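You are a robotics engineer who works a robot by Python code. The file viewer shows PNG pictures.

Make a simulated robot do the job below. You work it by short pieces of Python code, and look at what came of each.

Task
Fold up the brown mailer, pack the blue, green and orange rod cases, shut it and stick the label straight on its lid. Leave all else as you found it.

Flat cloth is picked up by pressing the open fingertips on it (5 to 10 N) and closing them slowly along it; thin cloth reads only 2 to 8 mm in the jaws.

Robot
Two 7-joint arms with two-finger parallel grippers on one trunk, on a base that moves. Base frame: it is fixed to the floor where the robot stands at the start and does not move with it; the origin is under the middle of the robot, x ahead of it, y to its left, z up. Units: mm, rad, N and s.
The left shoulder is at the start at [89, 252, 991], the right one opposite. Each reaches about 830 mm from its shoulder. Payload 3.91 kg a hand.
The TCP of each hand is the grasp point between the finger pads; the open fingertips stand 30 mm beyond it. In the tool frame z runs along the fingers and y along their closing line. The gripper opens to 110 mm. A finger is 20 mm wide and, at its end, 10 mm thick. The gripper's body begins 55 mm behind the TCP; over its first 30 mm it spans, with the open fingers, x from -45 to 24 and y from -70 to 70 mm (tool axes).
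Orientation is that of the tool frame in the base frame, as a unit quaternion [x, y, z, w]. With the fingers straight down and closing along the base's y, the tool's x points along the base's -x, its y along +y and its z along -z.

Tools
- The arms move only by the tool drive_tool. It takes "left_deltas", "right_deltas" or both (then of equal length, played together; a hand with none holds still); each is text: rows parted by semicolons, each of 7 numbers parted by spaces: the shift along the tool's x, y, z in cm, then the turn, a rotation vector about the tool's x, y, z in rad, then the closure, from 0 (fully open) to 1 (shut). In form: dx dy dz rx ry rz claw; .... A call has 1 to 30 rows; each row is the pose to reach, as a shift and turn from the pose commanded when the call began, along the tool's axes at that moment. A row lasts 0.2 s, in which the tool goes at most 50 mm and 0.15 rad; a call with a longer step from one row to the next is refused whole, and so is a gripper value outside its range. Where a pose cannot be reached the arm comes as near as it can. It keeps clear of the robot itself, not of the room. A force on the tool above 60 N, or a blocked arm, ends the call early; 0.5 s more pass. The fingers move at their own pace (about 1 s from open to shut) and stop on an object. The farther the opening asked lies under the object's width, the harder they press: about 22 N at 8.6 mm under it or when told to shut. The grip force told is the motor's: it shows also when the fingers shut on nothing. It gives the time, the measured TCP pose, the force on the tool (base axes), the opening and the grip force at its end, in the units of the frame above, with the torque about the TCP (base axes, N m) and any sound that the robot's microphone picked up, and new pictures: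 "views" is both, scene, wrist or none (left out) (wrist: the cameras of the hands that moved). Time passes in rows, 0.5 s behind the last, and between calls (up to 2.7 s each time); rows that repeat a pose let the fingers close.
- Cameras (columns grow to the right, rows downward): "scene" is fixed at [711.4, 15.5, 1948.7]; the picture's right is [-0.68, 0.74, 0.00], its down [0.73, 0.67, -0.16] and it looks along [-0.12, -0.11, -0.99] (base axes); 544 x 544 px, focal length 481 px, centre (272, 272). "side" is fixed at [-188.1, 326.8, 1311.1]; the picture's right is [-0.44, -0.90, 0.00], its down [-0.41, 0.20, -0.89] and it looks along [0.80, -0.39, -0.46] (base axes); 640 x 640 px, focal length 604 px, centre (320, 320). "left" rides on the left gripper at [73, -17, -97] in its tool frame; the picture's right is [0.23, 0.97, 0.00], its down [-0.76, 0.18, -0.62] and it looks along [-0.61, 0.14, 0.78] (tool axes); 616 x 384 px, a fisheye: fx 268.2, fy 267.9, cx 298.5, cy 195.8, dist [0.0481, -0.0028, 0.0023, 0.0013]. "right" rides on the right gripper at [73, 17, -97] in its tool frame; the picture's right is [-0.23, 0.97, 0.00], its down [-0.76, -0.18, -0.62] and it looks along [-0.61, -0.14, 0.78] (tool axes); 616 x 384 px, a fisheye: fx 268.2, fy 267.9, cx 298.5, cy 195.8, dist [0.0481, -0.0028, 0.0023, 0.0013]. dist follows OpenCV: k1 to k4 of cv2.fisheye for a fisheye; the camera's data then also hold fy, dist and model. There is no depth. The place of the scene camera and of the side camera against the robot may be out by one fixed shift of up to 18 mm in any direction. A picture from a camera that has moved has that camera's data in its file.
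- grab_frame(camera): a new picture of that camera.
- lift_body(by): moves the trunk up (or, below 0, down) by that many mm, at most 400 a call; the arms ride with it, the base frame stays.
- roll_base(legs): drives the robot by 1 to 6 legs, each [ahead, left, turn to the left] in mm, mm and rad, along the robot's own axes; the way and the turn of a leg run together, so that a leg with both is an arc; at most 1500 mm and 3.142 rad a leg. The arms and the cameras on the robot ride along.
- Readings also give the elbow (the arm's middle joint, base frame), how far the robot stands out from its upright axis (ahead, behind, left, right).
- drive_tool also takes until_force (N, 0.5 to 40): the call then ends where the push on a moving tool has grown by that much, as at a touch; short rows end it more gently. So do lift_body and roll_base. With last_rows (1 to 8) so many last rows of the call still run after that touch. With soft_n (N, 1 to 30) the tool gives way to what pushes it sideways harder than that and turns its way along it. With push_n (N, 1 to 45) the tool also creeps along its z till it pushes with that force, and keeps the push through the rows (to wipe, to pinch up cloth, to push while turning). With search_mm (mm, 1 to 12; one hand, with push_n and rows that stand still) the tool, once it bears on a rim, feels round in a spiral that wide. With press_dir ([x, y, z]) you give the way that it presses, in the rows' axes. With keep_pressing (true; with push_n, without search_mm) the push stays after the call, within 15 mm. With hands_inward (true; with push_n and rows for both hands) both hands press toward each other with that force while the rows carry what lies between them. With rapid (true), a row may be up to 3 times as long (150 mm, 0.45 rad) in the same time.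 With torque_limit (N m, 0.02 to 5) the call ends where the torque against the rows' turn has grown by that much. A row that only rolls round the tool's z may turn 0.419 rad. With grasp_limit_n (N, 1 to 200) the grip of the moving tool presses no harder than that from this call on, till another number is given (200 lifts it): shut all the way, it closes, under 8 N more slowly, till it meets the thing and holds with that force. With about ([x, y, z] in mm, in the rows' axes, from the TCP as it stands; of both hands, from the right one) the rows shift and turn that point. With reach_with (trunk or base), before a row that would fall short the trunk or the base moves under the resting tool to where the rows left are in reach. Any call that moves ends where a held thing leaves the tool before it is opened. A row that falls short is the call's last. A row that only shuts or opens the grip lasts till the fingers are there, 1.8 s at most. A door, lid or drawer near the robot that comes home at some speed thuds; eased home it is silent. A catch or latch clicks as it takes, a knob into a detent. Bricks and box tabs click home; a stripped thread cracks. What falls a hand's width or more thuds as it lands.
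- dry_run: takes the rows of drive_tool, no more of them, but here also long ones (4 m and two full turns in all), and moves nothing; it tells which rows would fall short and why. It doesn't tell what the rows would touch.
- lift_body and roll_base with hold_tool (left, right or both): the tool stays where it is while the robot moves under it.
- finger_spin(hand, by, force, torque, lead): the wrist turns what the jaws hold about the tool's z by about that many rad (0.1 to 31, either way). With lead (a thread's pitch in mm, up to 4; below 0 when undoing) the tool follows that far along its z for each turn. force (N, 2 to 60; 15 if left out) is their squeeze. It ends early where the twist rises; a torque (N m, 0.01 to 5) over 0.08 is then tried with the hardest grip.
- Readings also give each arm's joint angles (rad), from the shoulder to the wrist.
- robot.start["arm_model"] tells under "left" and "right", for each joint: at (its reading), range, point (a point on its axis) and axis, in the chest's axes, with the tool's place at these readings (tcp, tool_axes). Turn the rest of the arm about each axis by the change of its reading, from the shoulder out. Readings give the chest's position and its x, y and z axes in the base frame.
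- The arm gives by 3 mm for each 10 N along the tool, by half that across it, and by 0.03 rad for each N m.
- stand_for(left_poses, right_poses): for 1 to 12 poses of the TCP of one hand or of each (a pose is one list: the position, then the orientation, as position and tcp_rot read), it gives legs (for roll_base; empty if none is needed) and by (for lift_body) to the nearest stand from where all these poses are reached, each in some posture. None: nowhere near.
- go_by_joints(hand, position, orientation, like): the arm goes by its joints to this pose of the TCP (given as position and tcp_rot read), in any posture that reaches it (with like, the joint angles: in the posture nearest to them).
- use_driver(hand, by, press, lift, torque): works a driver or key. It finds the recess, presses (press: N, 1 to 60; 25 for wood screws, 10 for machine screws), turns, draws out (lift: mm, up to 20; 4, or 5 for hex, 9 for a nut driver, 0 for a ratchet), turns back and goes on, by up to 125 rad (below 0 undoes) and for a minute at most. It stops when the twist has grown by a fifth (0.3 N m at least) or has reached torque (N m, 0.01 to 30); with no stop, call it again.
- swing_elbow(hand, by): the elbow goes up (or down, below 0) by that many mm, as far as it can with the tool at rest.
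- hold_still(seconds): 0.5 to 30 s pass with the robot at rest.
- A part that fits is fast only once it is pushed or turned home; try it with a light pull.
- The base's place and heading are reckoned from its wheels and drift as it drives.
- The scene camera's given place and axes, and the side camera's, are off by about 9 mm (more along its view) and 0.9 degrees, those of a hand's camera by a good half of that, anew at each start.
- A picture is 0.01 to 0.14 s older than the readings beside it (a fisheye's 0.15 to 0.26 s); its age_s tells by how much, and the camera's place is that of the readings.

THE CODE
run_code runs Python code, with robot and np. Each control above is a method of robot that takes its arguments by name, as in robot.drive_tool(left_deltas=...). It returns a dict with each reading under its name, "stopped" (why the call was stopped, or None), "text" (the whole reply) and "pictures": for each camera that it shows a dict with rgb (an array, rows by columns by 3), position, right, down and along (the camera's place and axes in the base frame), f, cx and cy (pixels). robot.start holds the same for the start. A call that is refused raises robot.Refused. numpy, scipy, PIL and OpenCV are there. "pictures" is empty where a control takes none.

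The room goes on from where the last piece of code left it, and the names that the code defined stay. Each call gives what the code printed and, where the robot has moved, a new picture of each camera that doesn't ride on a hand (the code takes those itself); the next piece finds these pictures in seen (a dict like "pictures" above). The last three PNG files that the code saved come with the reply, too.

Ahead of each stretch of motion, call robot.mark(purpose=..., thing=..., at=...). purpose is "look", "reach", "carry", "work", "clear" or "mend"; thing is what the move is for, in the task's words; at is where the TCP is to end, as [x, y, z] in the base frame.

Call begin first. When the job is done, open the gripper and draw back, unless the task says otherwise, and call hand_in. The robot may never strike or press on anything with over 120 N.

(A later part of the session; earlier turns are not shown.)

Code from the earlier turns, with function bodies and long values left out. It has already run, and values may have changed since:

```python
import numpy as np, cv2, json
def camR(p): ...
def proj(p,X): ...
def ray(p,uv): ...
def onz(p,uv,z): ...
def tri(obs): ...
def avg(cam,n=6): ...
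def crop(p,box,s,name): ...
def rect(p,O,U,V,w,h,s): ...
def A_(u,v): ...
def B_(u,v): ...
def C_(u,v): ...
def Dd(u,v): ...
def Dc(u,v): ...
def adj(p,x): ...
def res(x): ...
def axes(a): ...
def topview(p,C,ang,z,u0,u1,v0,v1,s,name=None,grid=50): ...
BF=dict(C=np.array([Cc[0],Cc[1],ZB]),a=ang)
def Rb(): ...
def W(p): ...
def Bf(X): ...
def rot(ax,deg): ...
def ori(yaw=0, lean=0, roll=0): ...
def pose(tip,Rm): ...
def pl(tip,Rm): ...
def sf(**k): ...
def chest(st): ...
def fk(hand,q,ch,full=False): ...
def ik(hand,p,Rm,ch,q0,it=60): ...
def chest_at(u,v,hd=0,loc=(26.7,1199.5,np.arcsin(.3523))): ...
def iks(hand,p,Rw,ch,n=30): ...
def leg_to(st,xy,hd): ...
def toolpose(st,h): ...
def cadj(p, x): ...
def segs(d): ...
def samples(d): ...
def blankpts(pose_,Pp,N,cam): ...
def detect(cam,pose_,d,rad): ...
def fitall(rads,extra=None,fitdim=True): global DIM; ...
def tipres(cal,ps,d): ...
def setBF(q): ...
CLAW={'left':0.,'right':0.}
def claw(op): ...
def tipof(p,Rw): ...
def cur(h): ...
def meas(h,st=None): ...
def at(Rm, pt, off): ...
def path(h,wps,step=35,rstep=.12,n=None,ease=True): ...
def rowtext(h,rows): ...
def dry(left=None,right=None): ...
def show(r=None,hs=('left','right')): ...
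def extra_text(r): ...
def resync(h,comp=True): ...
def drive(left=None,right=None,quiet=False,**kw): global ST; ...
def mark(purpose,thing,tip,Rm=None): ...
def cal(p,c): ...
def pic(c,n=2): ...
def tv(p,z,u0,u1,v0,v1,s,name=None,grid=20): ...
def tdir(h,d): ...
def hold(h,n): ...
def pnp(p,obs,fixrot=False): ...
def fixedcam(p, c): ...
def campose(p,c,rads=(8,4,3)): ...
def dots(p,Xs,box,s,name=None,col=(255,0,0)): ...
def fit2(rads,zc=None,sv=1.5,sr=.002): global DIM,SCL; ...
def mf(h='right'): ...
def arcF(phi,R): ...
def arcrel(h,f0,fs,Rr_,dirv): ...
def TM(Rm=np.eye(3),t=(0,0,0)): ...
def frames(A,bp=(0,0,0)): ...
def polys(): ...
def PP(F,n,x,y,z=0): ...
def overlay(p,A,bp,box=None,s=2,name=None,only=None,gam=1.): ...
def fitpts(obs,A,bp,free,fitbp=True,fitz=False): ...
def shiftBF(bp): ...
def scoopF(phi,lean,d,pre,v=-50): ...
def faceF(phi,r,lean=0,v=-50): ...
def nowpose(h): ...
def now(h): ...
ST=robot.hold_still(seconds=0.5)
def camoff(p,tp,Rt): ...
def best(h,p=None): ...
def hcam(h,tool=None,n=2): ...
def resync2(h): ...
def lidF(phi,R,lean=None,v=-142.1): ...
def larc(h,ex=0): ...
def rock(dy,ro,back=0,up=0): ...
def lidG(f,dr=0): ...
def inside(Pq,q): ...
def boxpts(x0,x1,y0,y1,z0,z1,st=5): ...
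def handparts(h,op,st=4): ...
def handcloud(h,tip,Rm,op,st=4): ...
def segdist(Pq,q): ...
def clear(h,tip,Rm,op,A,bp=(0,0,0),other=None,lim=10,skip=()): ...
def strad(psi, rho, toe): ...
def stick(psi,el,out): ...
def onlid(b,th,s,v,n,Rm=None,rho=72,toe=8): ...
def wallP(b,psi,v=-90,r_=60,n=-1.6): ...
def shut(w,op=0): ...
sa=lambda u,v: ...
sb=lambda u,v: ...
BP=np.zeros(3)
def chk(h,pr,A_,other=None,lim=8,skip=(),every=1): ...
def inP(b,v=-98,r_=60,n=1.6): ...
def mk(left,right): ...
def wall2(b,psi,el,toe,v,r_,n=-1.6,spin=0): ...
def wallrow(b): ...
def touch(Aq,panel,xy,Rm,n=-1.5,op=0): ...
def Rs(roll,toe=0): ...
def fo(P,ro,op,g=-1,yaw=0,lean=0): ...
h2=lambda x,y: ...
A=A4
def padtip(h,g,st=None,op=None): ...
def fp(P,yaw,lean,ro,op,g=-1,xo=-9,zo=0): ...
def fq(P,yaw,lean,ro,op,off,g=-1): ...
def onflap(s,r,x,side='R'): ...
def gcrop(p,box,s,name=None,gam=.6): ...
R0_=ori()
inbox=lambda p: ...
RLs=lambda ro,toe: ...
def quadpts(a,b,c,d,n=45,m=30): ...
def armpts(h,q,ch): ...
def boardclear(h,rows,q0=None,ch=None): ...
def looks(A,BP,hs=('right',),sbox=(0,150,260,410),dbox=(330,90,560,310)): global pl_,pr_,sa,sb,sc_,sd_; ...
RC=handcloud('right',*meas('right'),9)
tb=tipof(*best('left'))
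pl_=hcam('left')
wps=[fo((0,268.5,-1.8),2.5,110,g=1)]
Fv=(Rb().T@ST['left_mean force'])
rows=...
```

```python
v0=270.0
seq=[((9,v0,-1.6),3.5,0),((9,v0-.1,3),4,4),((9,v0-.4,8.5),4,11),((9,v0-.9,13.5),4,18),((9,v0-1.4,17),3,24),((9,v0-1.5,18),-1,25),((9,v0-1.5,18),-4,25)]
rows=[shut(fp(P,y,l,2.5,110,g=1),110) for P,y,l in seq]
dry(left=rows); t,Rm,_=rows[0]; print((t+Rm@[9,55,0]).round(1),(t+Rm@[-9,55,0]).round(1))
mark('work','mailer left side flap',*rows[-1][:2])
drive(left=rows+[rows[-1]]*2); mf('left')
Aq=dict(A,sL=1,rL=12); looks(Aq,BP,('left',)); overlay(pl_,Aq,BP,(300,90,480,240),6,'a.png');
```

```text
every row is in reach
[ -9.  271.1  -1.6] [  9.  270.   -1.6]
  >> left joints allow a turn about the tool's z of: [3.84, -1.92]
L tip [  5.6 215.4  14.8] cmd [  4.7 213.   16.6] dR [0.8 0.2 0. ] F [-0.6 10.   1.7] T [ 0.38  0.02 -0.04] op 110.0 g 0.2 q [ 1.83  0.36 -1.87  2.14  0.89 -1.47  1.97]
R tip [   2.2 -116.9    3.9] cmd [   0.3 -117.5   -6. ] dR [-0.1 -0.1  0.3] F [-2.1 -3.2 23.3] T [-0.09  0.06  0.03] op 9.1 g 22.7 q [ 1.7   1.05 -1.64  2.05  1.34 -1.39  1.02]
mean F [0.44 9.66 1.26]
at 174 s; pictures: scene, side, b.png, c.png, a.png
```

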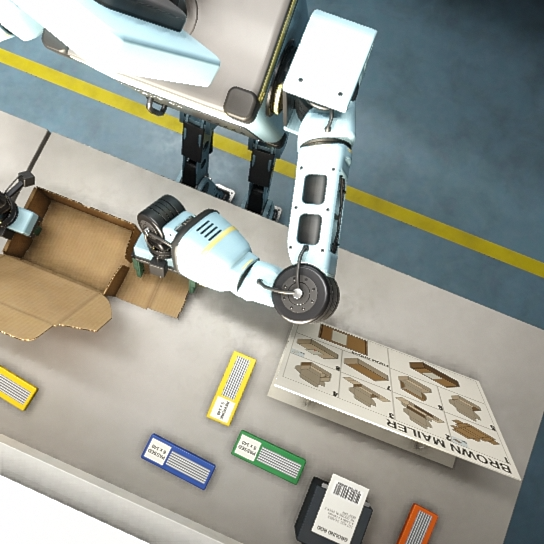

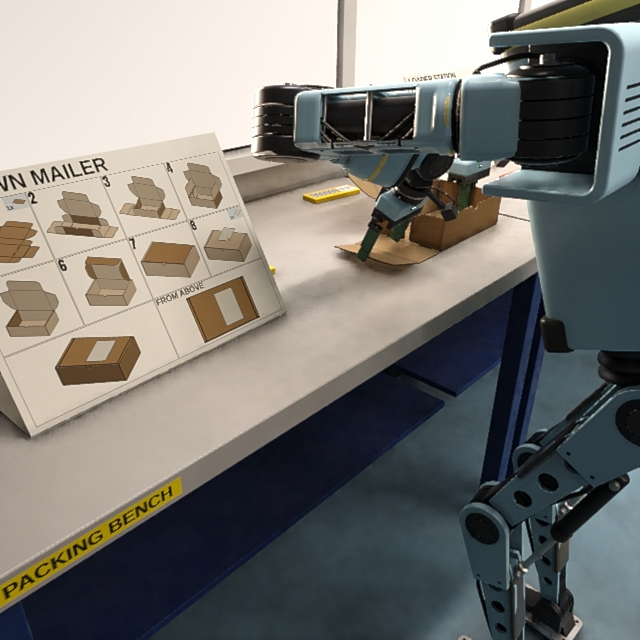

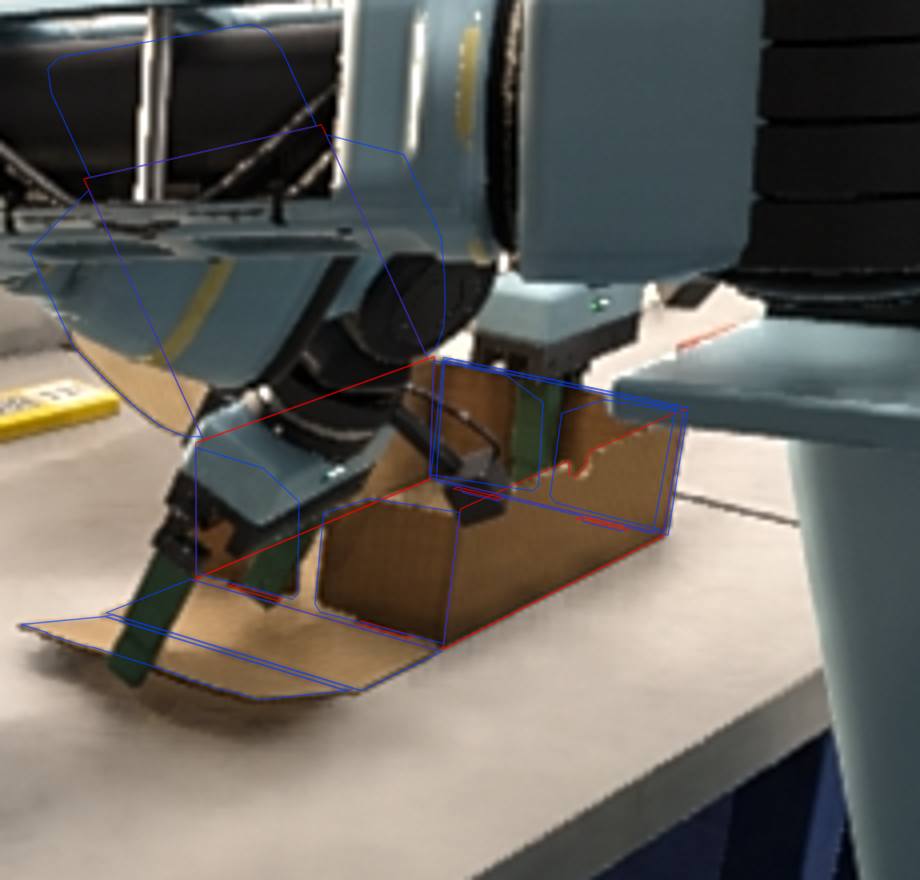

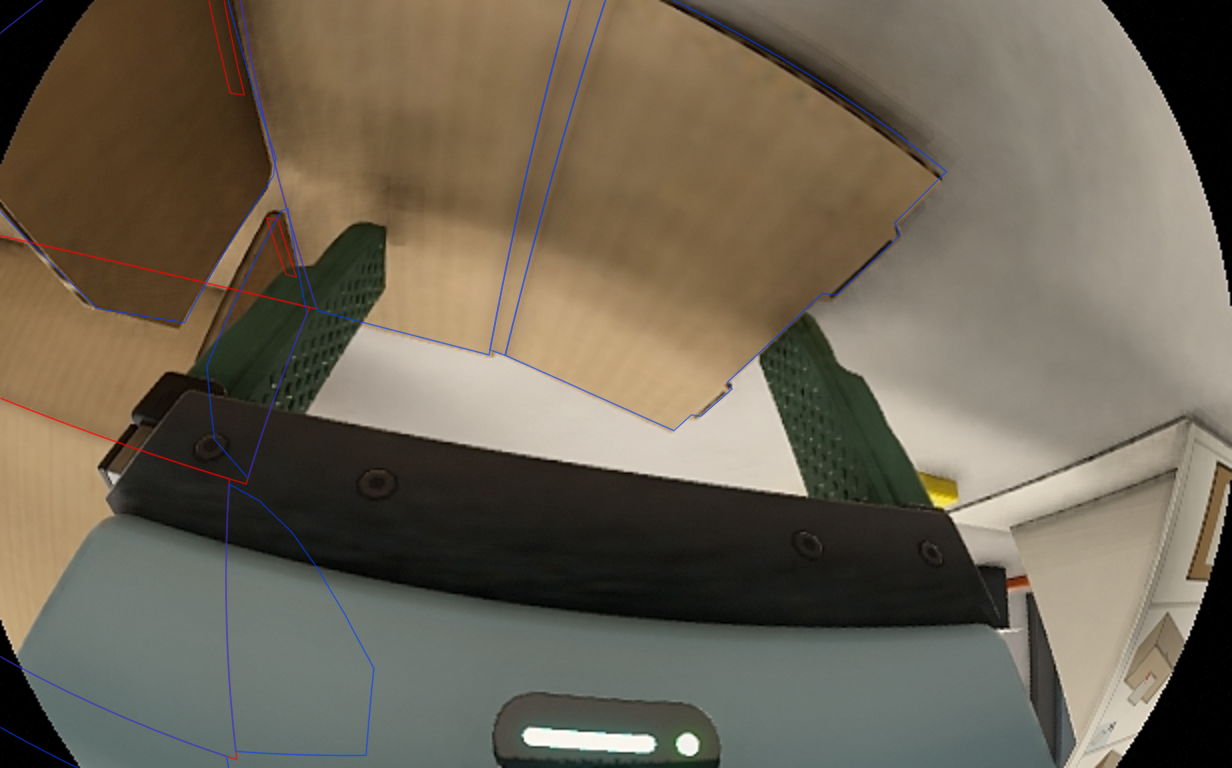

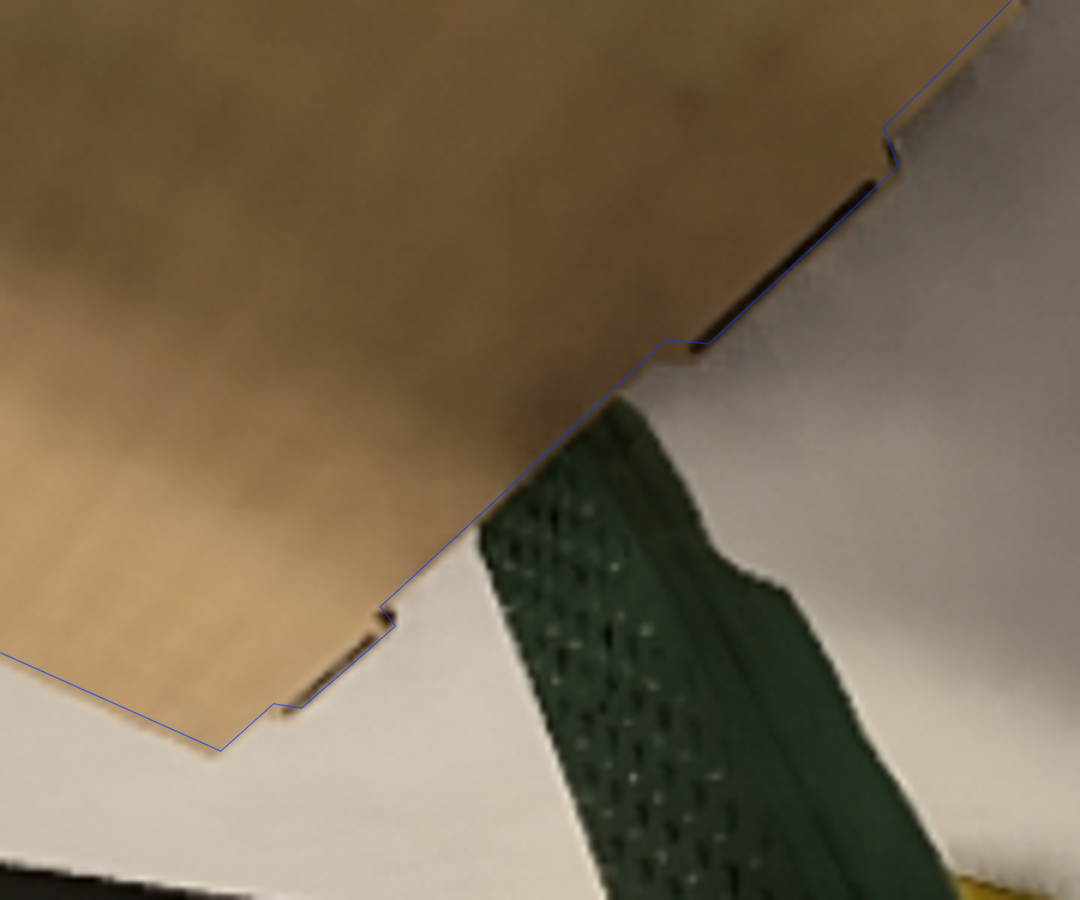

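```python
dv=np.array([0,1.8,0])
scoop=[fq((-12,267,20),-3,23,14,110,(10,-10),g=1),fq((-10,265,22),-2,17,30,110,(10,-10),g=1),fq((-10,260,24),0,9,46,110,(10,-10),g=1),
       fo((0,234,23),58,110,g=1),fo((0,219,32),62,104,g=1)]
rise=[fo(onflap(s,6,22,'L')+dv,ro,op,g=1) for s,ro,op in((32,66,96),(50,72,88),(70,79,80),(88,84,74))]
P1=onflap(90,26,22,'L')+[0,-2,0]+dv
rows=path('left',scoop+rise,step=20,rstep=.13)
rows+=[shut(fo((rows[-1][0]+rows[-1][1]@[0,37,0]+P1)/2+[0,0,.7],84.5,74,g=1),74),shut(fo(P1,85,74,g=1),74),shut(fo(P1+[0,0,1],85,60,g=1),60),shut(fo(P1+[0,0.5,1.5],85,46,g=1),46)]
bc=[o[:3] for o in boardclear('left',rows)]; print(len(rows),np.min(bc,0)); r=dry(left=rows)
if np.min(bc)>20 and 'every row' in r['text']:
    mark('work','mailer left side wall',*rows[-1][:2])
    drive(left=rows+[rows[-1]]*2); mf('left')
    Aq=dict(A,sL=90,rL=30,efL=90,ebL=90); looks(Aq,BP,('left','right'))
```

```text
23 [101  56  74]
every row is in reach
  >> left joints allow a turn about the tool's z of: [3.491, -3.142]
L tip [  0.4 109.9 123.4] cmd [ -0.  108.8 123.9] dR [ 0.  -0.   0.1] F [-1.1  6.5  1.9] T [ 0.23  0.04 -0.01] op 45.4 g 0.1 q [ 1.21  0.66 -1.28  1.92  2.3  -0.41  0.25]
R tip [   1.5 -117.9    4.4] cmd [   0.3 -117.5   -6. ] dR [-0.3 -0.3 -0.1] F [-0.8 -3.1 21.3] T [-0.09  0.02 -0.04] op 9.1 g 22.0 q [ 1.7   1.05 -1.64  2.05  1.34 -1.39  1.03]
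mean F [-0.99  6.72  2.13]
at 179 s; pictures: scene, side, a.png, b.png, c.png
```

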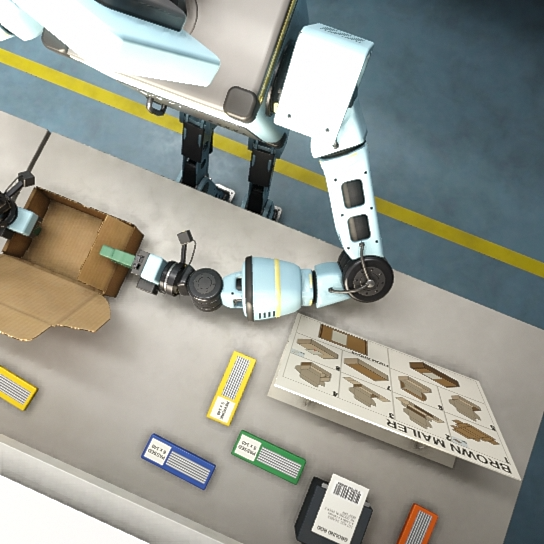

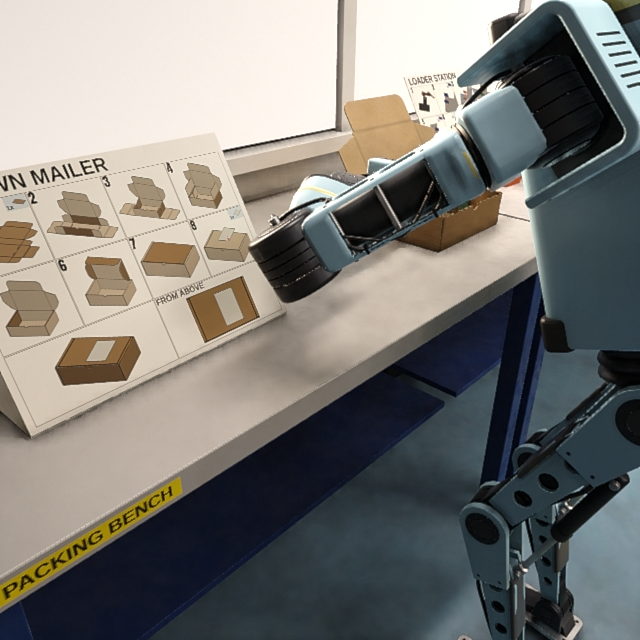

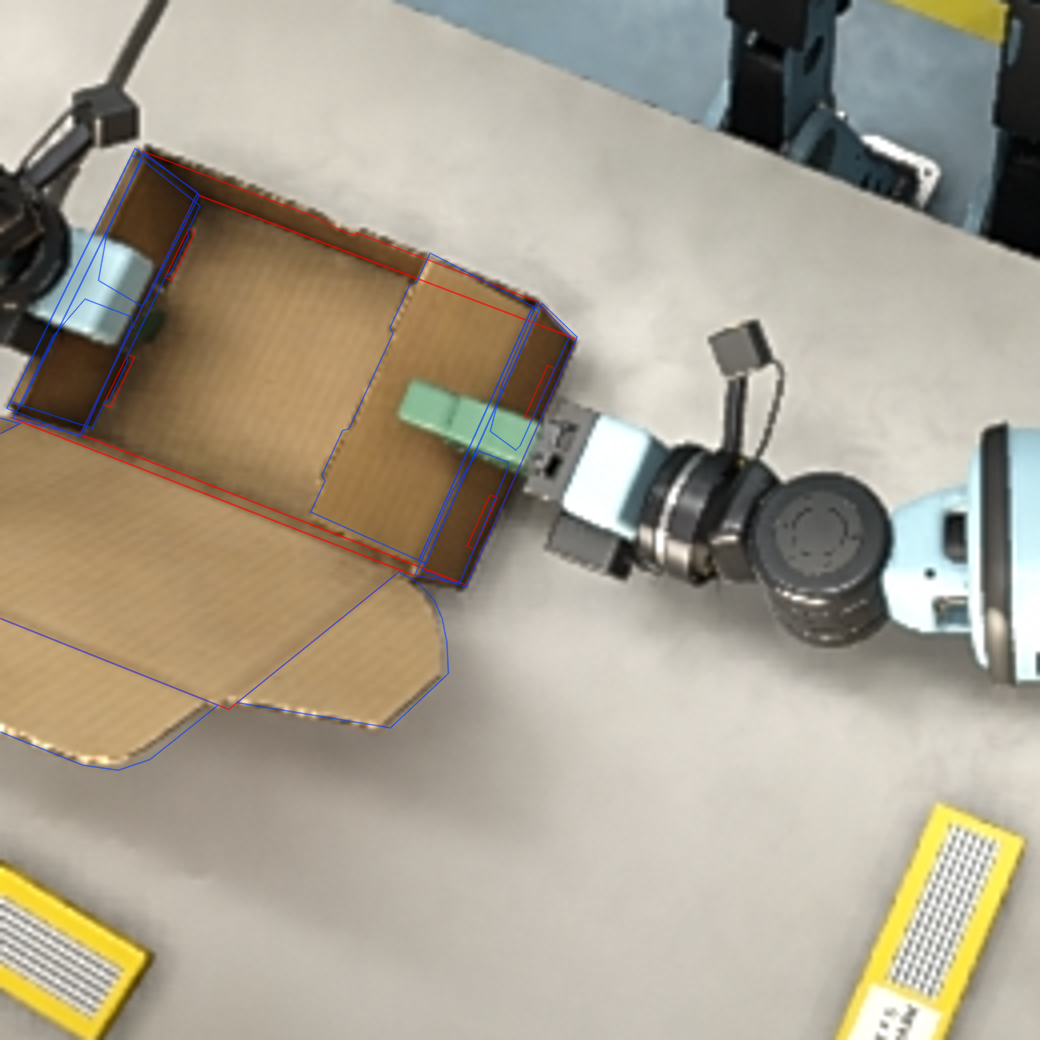

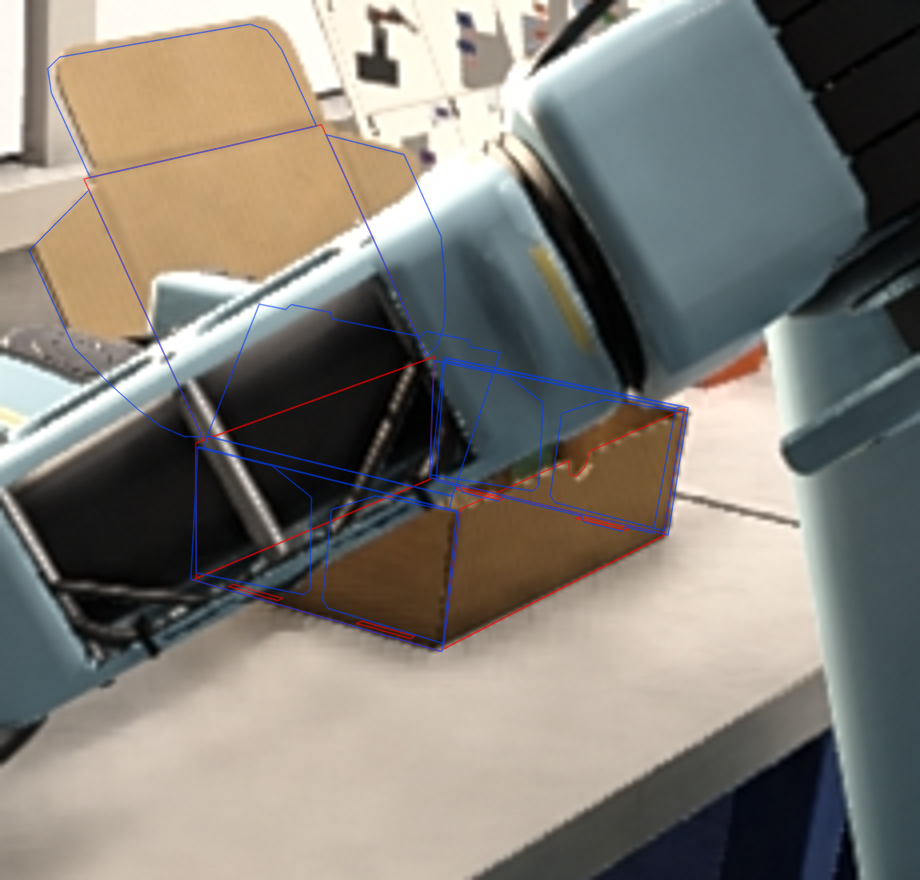

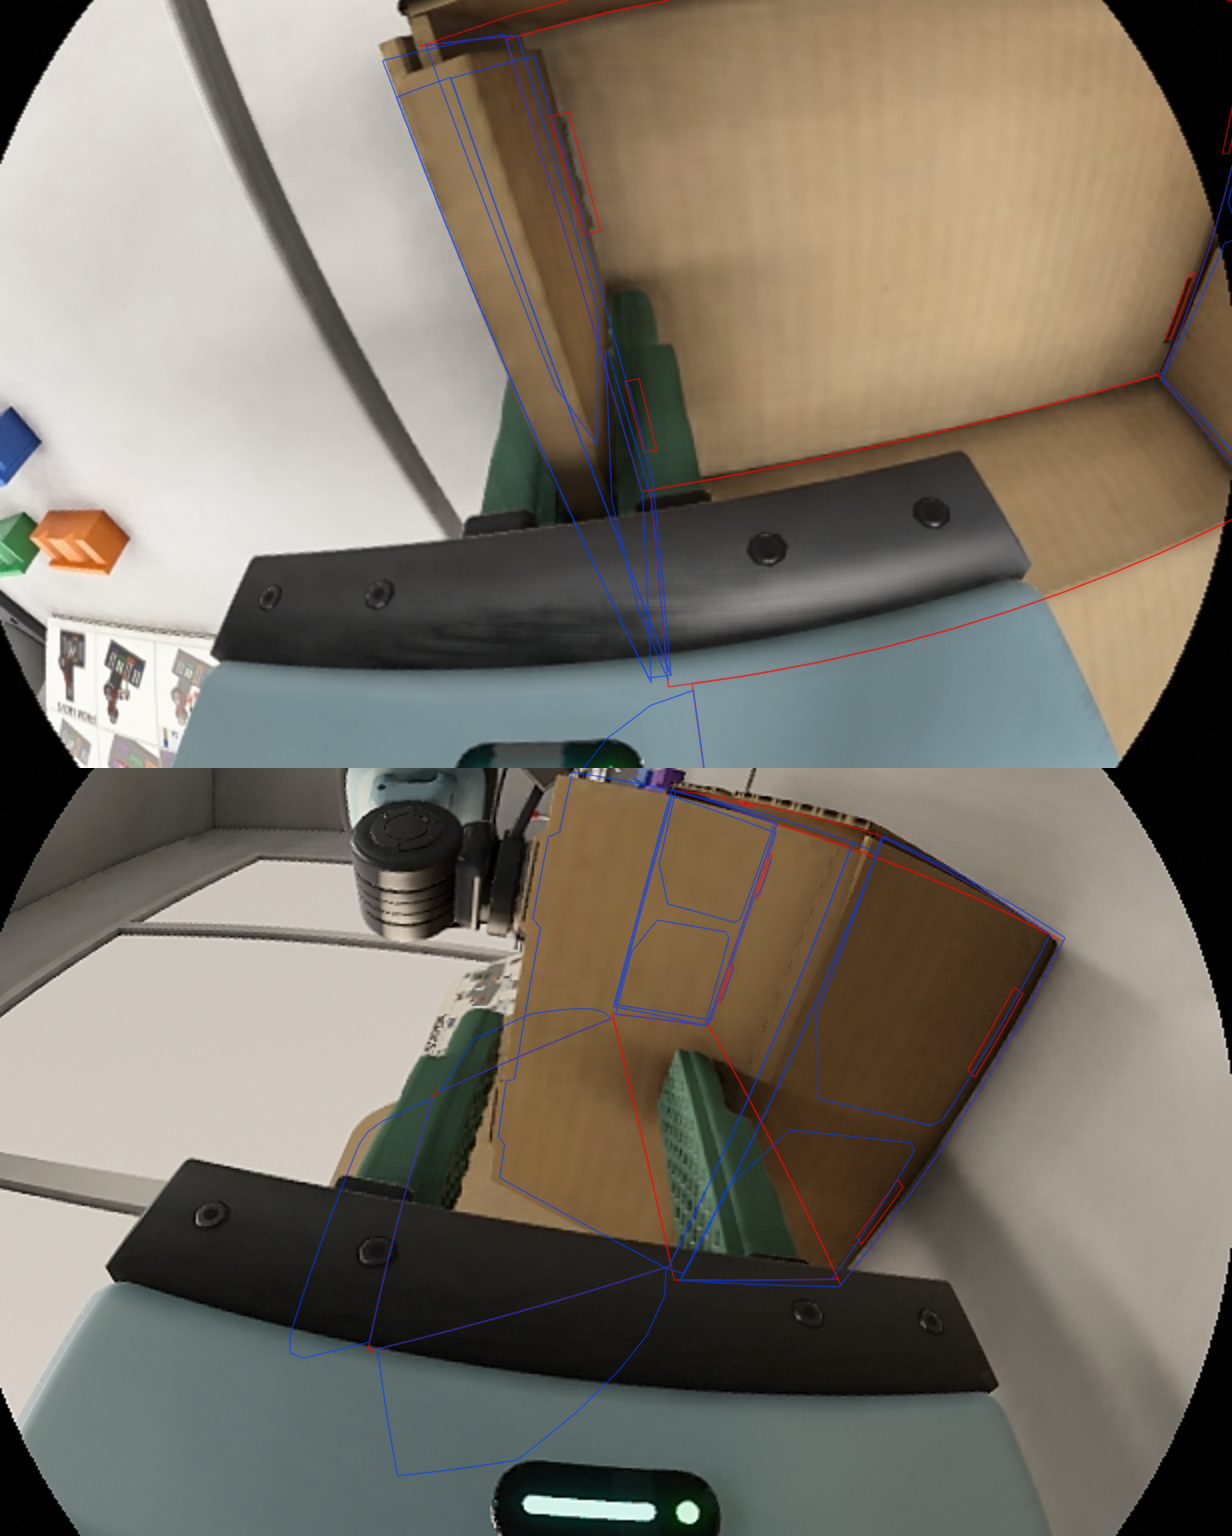

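```python
def foL(v,w,ro,op): return fo((0,v+1.2,w),ro,op,g=1)
wps=[foL(113.5,93,85,46),foL(120,85,85,46),foL(123.5,73,85,46),foL(123,61,80,46),foL(122.5,58.5,60,46),foL(122.5,56,40,46),foL(122.5,53,24,46),foL(123,41,13,46),foL(123.5,28,4,46),foL(123.5,17,0,38),foL(123.5,11,0,33)]
for t,Rm,op in wps[3:]:
    Pi=t+Rm@[0,-op/2,0]; print(Pi.round(1),'r',np.hypot(115.1-Pi[1],Pi[2]-73).round(1),'phi',np.degrees(np.arctan2(115.1-Pi[1],Pi[2]-73)).round(),clear('left',t,Rm,op,dict(A,sL=90,rL=90,efL=90,ebL=90),BP,RC,8,skip=('rL','mL','efL','ebL')))
rows=path('left',wps,step=13,rstep=.13)
# keep the opening's steps at 3 mm or more
def tidy(rows,h):
    out=[]; last=110*(1-CLAW[h]); fin=110*(1-rows[-1][2])
    for i,(t,Rm,c) in enumerate(rows):
        op=110*(1-c)
        if abs(op-last)<3.2: op=last
        if 0<abs(fin-op)<3.2 and op!=last: op=fin
        out.append((t,Rm,claw(op))); last=op
    return out
rows=tidy(rows,'left'); print([round(110*(1-r[2])) for r in rows])
bc=[o[:3] for o in boardclear('left',rows)]; print(len(rows),np.min(bc,0)); r=dry(left=rows)
if np.min(bc)>20 and 'every row' in r['text']:
    mark('work','mailer left inner wall',*rows[-1][:2])
    drive(left=rows+[rows[-1]]*2); mf('left')
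    Aq=dict(A,sL=89,rL=160,efL=90,ebL=90); looks(Aq,BP,('left','right'))
```

```text
[  0.  116.2 106.3] r 33.3 phi -2.0 {'fin+/sL': 2.6}
[  0.  100.7  98.3] r 29.1 phi 30.0 {'fin+/sL': 2.1}
[ 0.  88.5 85.6] r 29.5 phi 65.0 {'fin+/sL': 2.1}
[ 0.  81.7 71.7] r 33.4 phi 92.0 {'fin+/sL': 2.1}
[ 0.  79.4 51.3] r 41.8 phi 121.0 {'fin+/sL': 2.6}
[ 0.  78.8 31.2] r 55.3 phi 139.0 {'fin+/sL': 3.1}
[ 0.  86.7 17. ] r 62.8 phi 153.0 {'fin+/sL': 3.1}
[ 0.  91.7 11. ] r 66.3 phi 159.0 {'fin+/sL': 3.1}
[46, 46, 46, 46, 46, 46, 46, 46, 46, 46, 46, 46, 46, 46, 46, 46, 46, 46, 39, 33]
20 [110  47 111]
every row is in reach
  >> left joints allow a turn about the tool's z of: [4.538, -0.873]
L tip [  0.5 107.3  12. ] cmd [ -0.  108.2  11. ] dR [0.1 0.3 0.1] F [0.2 0.7 2.2] T [-0.04 -0.   -0.04] op 31.6 g 1.2 q [ 2.25 -0.14 -2.25  1.6   1.98 -0.88  1.48]
R tip [   3.1 -116.9    2.4] cmd [   0.3 -117.5   -6. ] dR [-0.1 -0.1 -0.1] F [-0.8 -0.7 19.7] T [-0.04  0.06 -0.06] op 9.1 g 22.0 q [ 1.71  1.04 -1.66  2.05  1.34 -1.38  1.03]
mean F [-0.19  0.2   2.6 ]
at 184 s; pictures: scene, side, a.png, b.png, c.png
```

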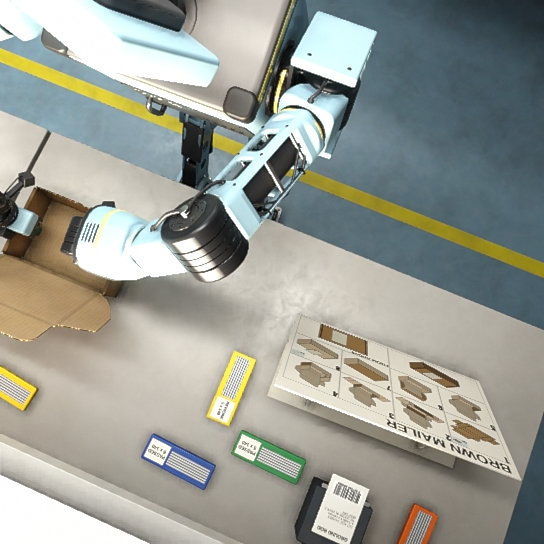

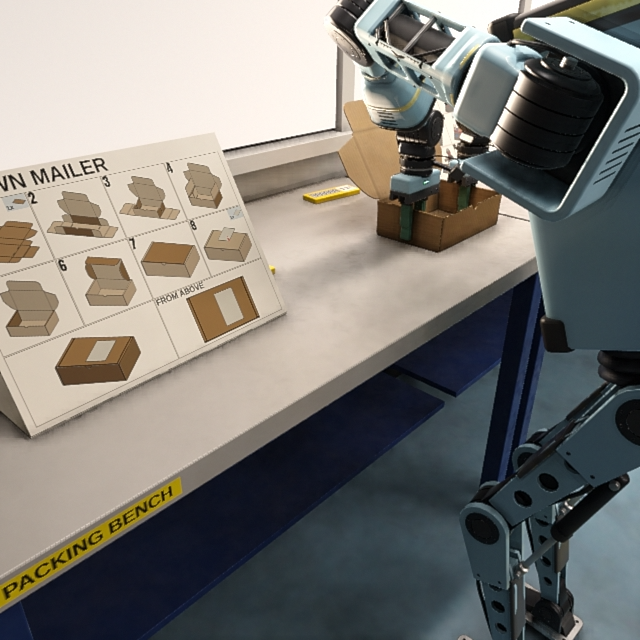

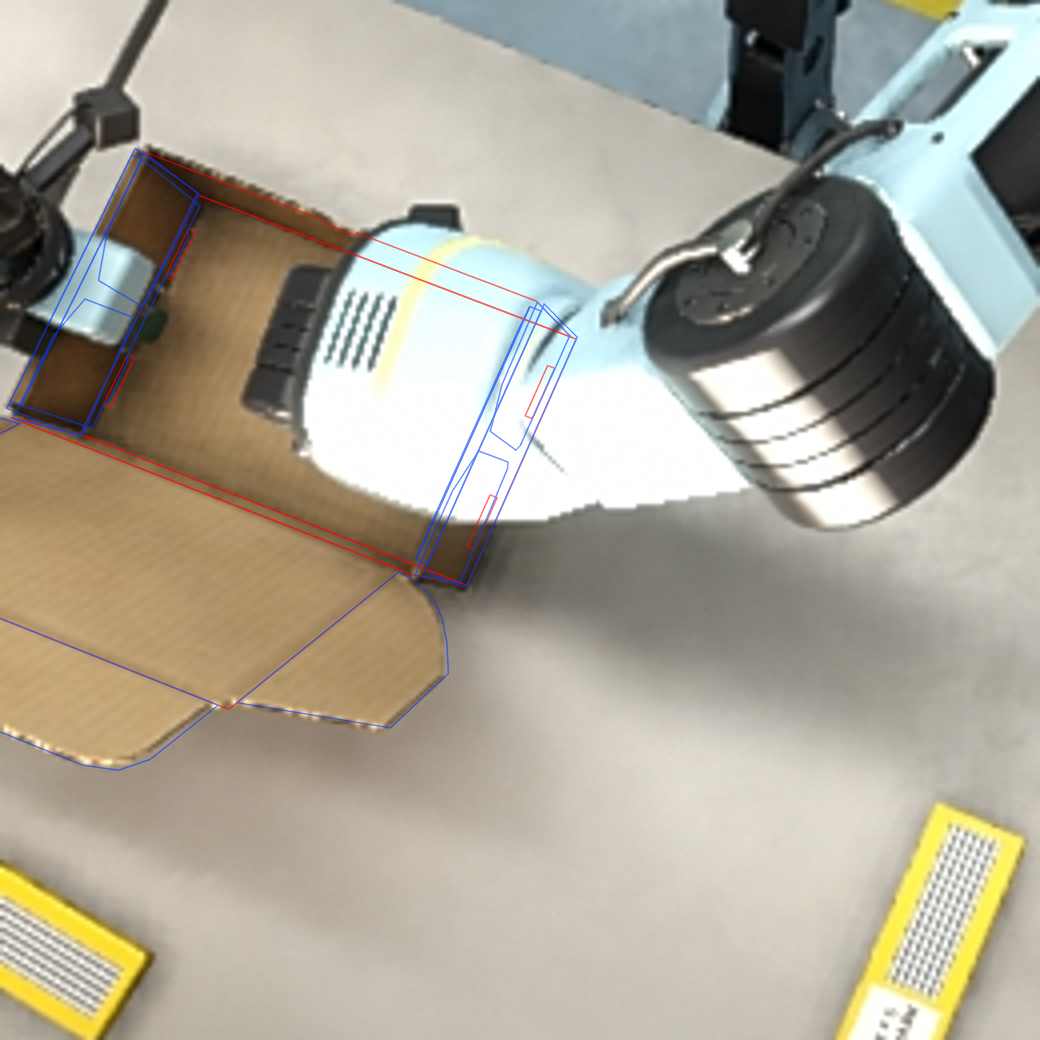

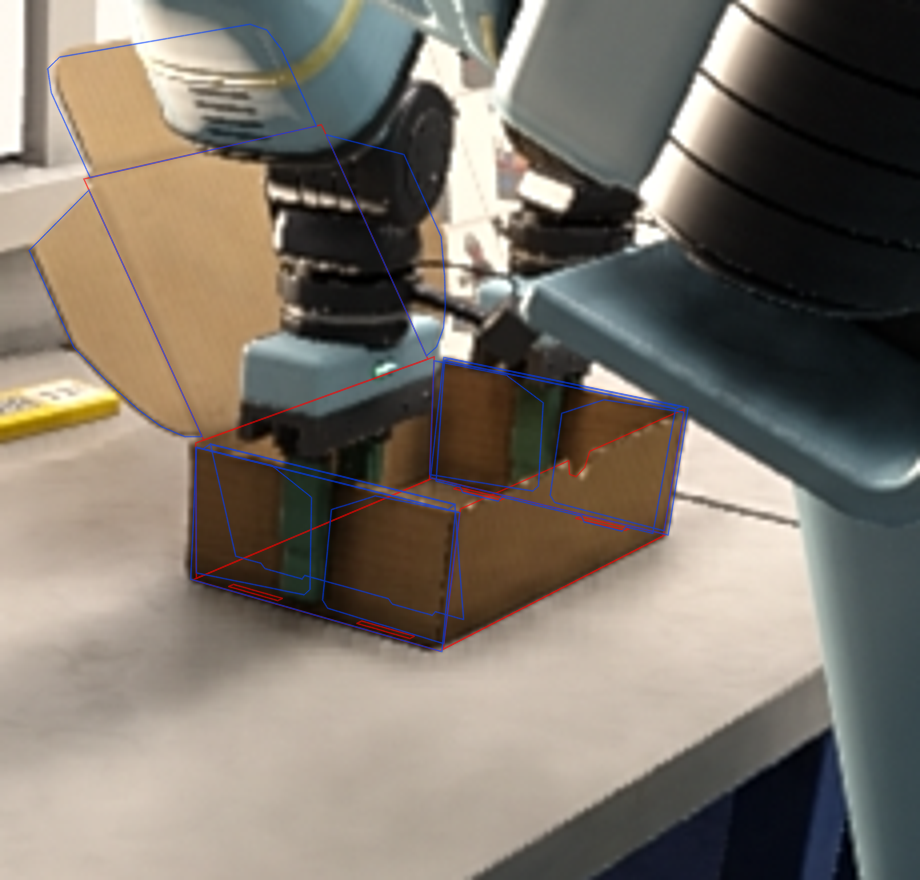

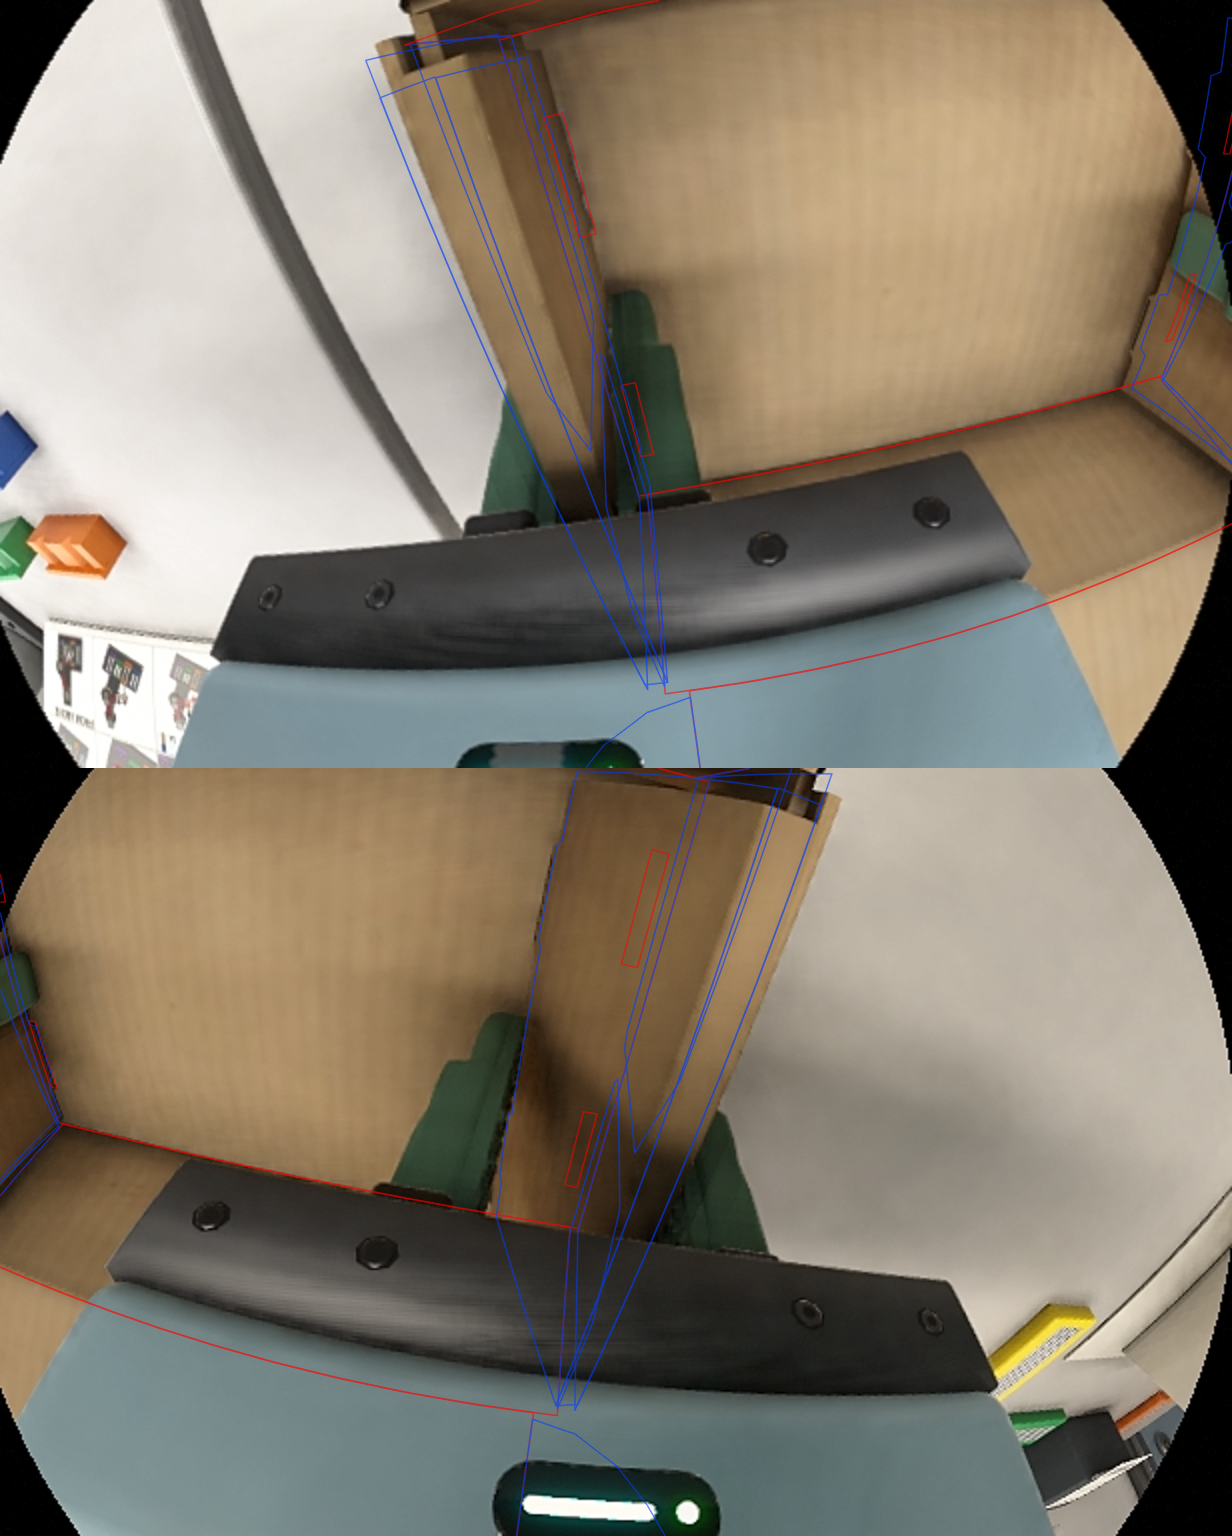

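```python
rows=[(np.array([0,113,12.]),R0_,claw(20)),(np.array([0,118,13.5]),R0_,claw(6)),(np.array([0,121,14.5]),R0_,1.0)]
mark('work','mailer left inner wall',rows[-1][0],R0_)
r=drive(left=rows+[rows[-1]]*2); mf('left')
if ST['left_opening']<10.2:
    rows=[(np.array([0,119.5,11.5]),R0_,claw(4)),(np.array([0,118.5,9.5]),R0_,claw(8)),(np.array([0,118,9.]),R0_,claw(11.5))]
    r=drive(left=rows+[rows[-1]])
pl_=hcam('left',n=4); pr_=hcam('right',n=4)
gcrop(pr_,(500,40,616,260),5,'a.png'); gcrop(pl_,(200,0,450,270),4,'b.png');
```

```text
>> left joints allow a turn about the tool's z of: [4.538, -1.222]
L tip [  0.7 118.5  14.5] cmd [  0.  121.   14.5] dR [-0.4  0.3 -0. ] F [-0.3 -1.8  0.6] T [-0.1   0.02 -0.34] op 9.3 g 21.2 q [ 2.24 -0.1  -2.24  1.64  1.93 -0.88  1.5 ]
R tip [   2.5 -115.7    2.3] cmd [   0.3 -117.5   -6. ] dR [ 0.1 -0.1  0. ] F [ 0.3  0.6 18.8] T [-0.04  0.12 -0.04] op 9.1 g 22.1 q [ 1.7   1.04 -1.66  2.04  1.34 -1.37  1.03]
mean F [-1.04 -3.52 -0.08]
  >> left joints allow a turn about the tool's z of: [4.538, -1.222] | heard: click, click
L tip [  2.6 118.2   7.3] cmd [  0. 118.   9.] dR [ 0.2  0.2 -0. ] F [ 0.2  3.2 -0.4] T [ 0.02  0.05 -0.01] op 11.9 g 2.1 q [ 2.22 -0.11 -2.24  1.62  1.93 -0.89  1.5 ]
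R tip [   2.5 -115.7    2.3] cmd [   0.3 -117.5   -6. ] dR [-0.  -0.1  0. ] F [-0.9 -0.3 18.7] T [ 0.    0.09 -0.07] op 9.1 g 22.0 q [ 1.7   1.04 -1.66  2.04  1.34 -1.37  1.03]
at 187 s; pictures: scene, side, a.png, b.png
```

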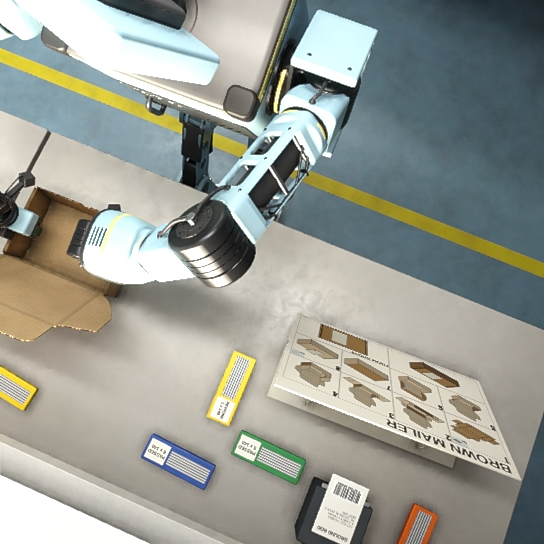

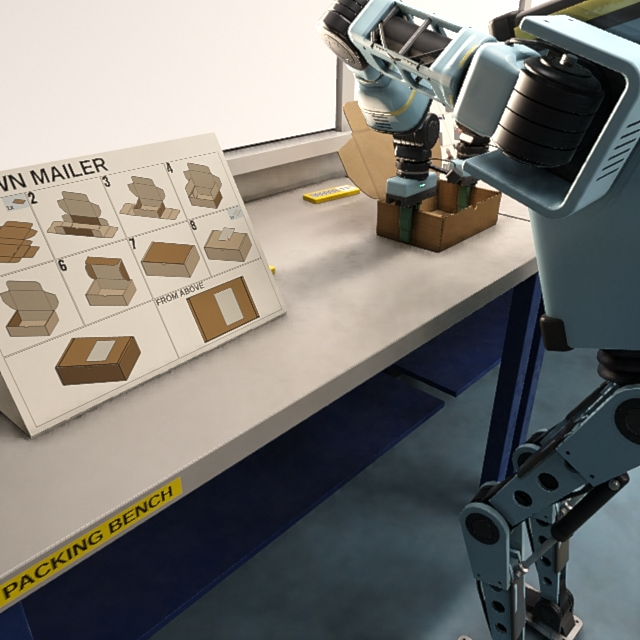

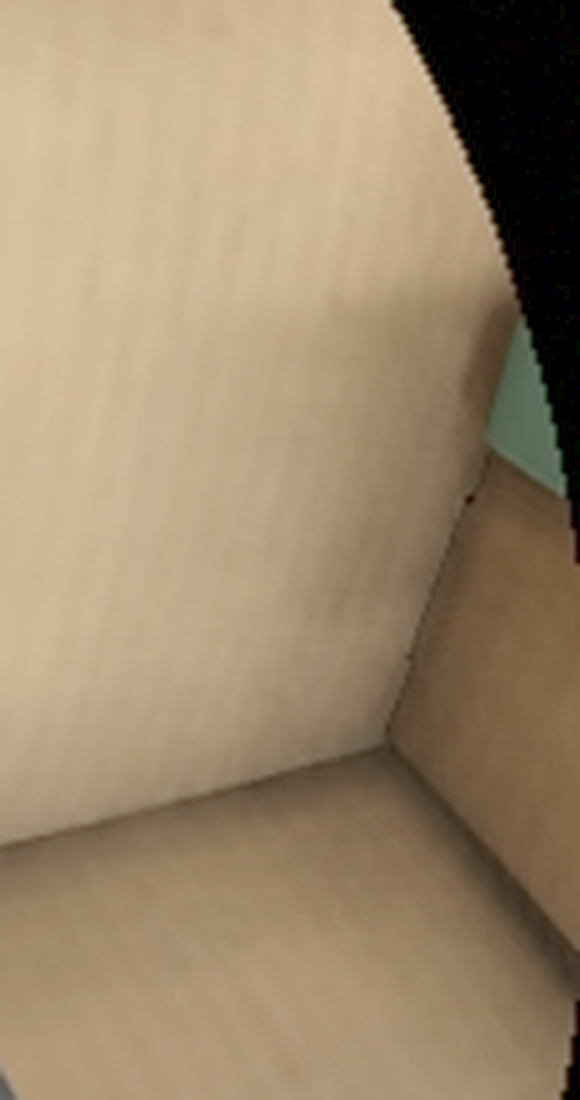

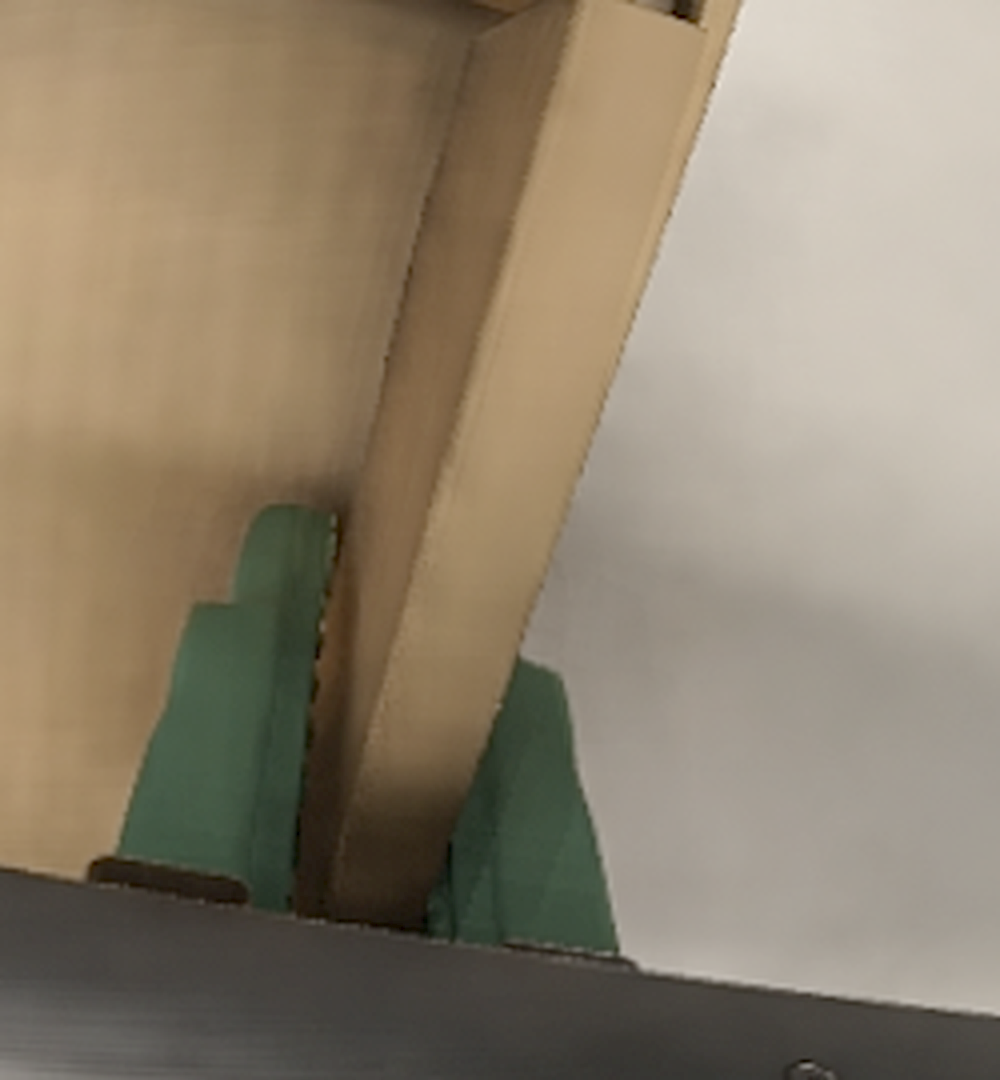

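```python
A.update(sL=89,rL=181,efL=90,ebL=90,b=86,f=89)
sc_=fixedcam(avg('scene',8),'scene'); sd_=fixedcam(avg('side',8),'side')
tv(sc_,17,180,470,280,1120,1.8,'a.png',20)
crop(sd_,(0,125,300,445),4,'b.png'); crop(sc_,(280,460,450,544),8,'c.png');
print('robot',Bf([*ST['robot x, y, heading'][:2],861]).round(),np.degrees(BF['a']))
```

```text
robot [-405.  169.    0.] 22.735006894403057
at 187 s; pictures: a.png, b.png, c.png
```

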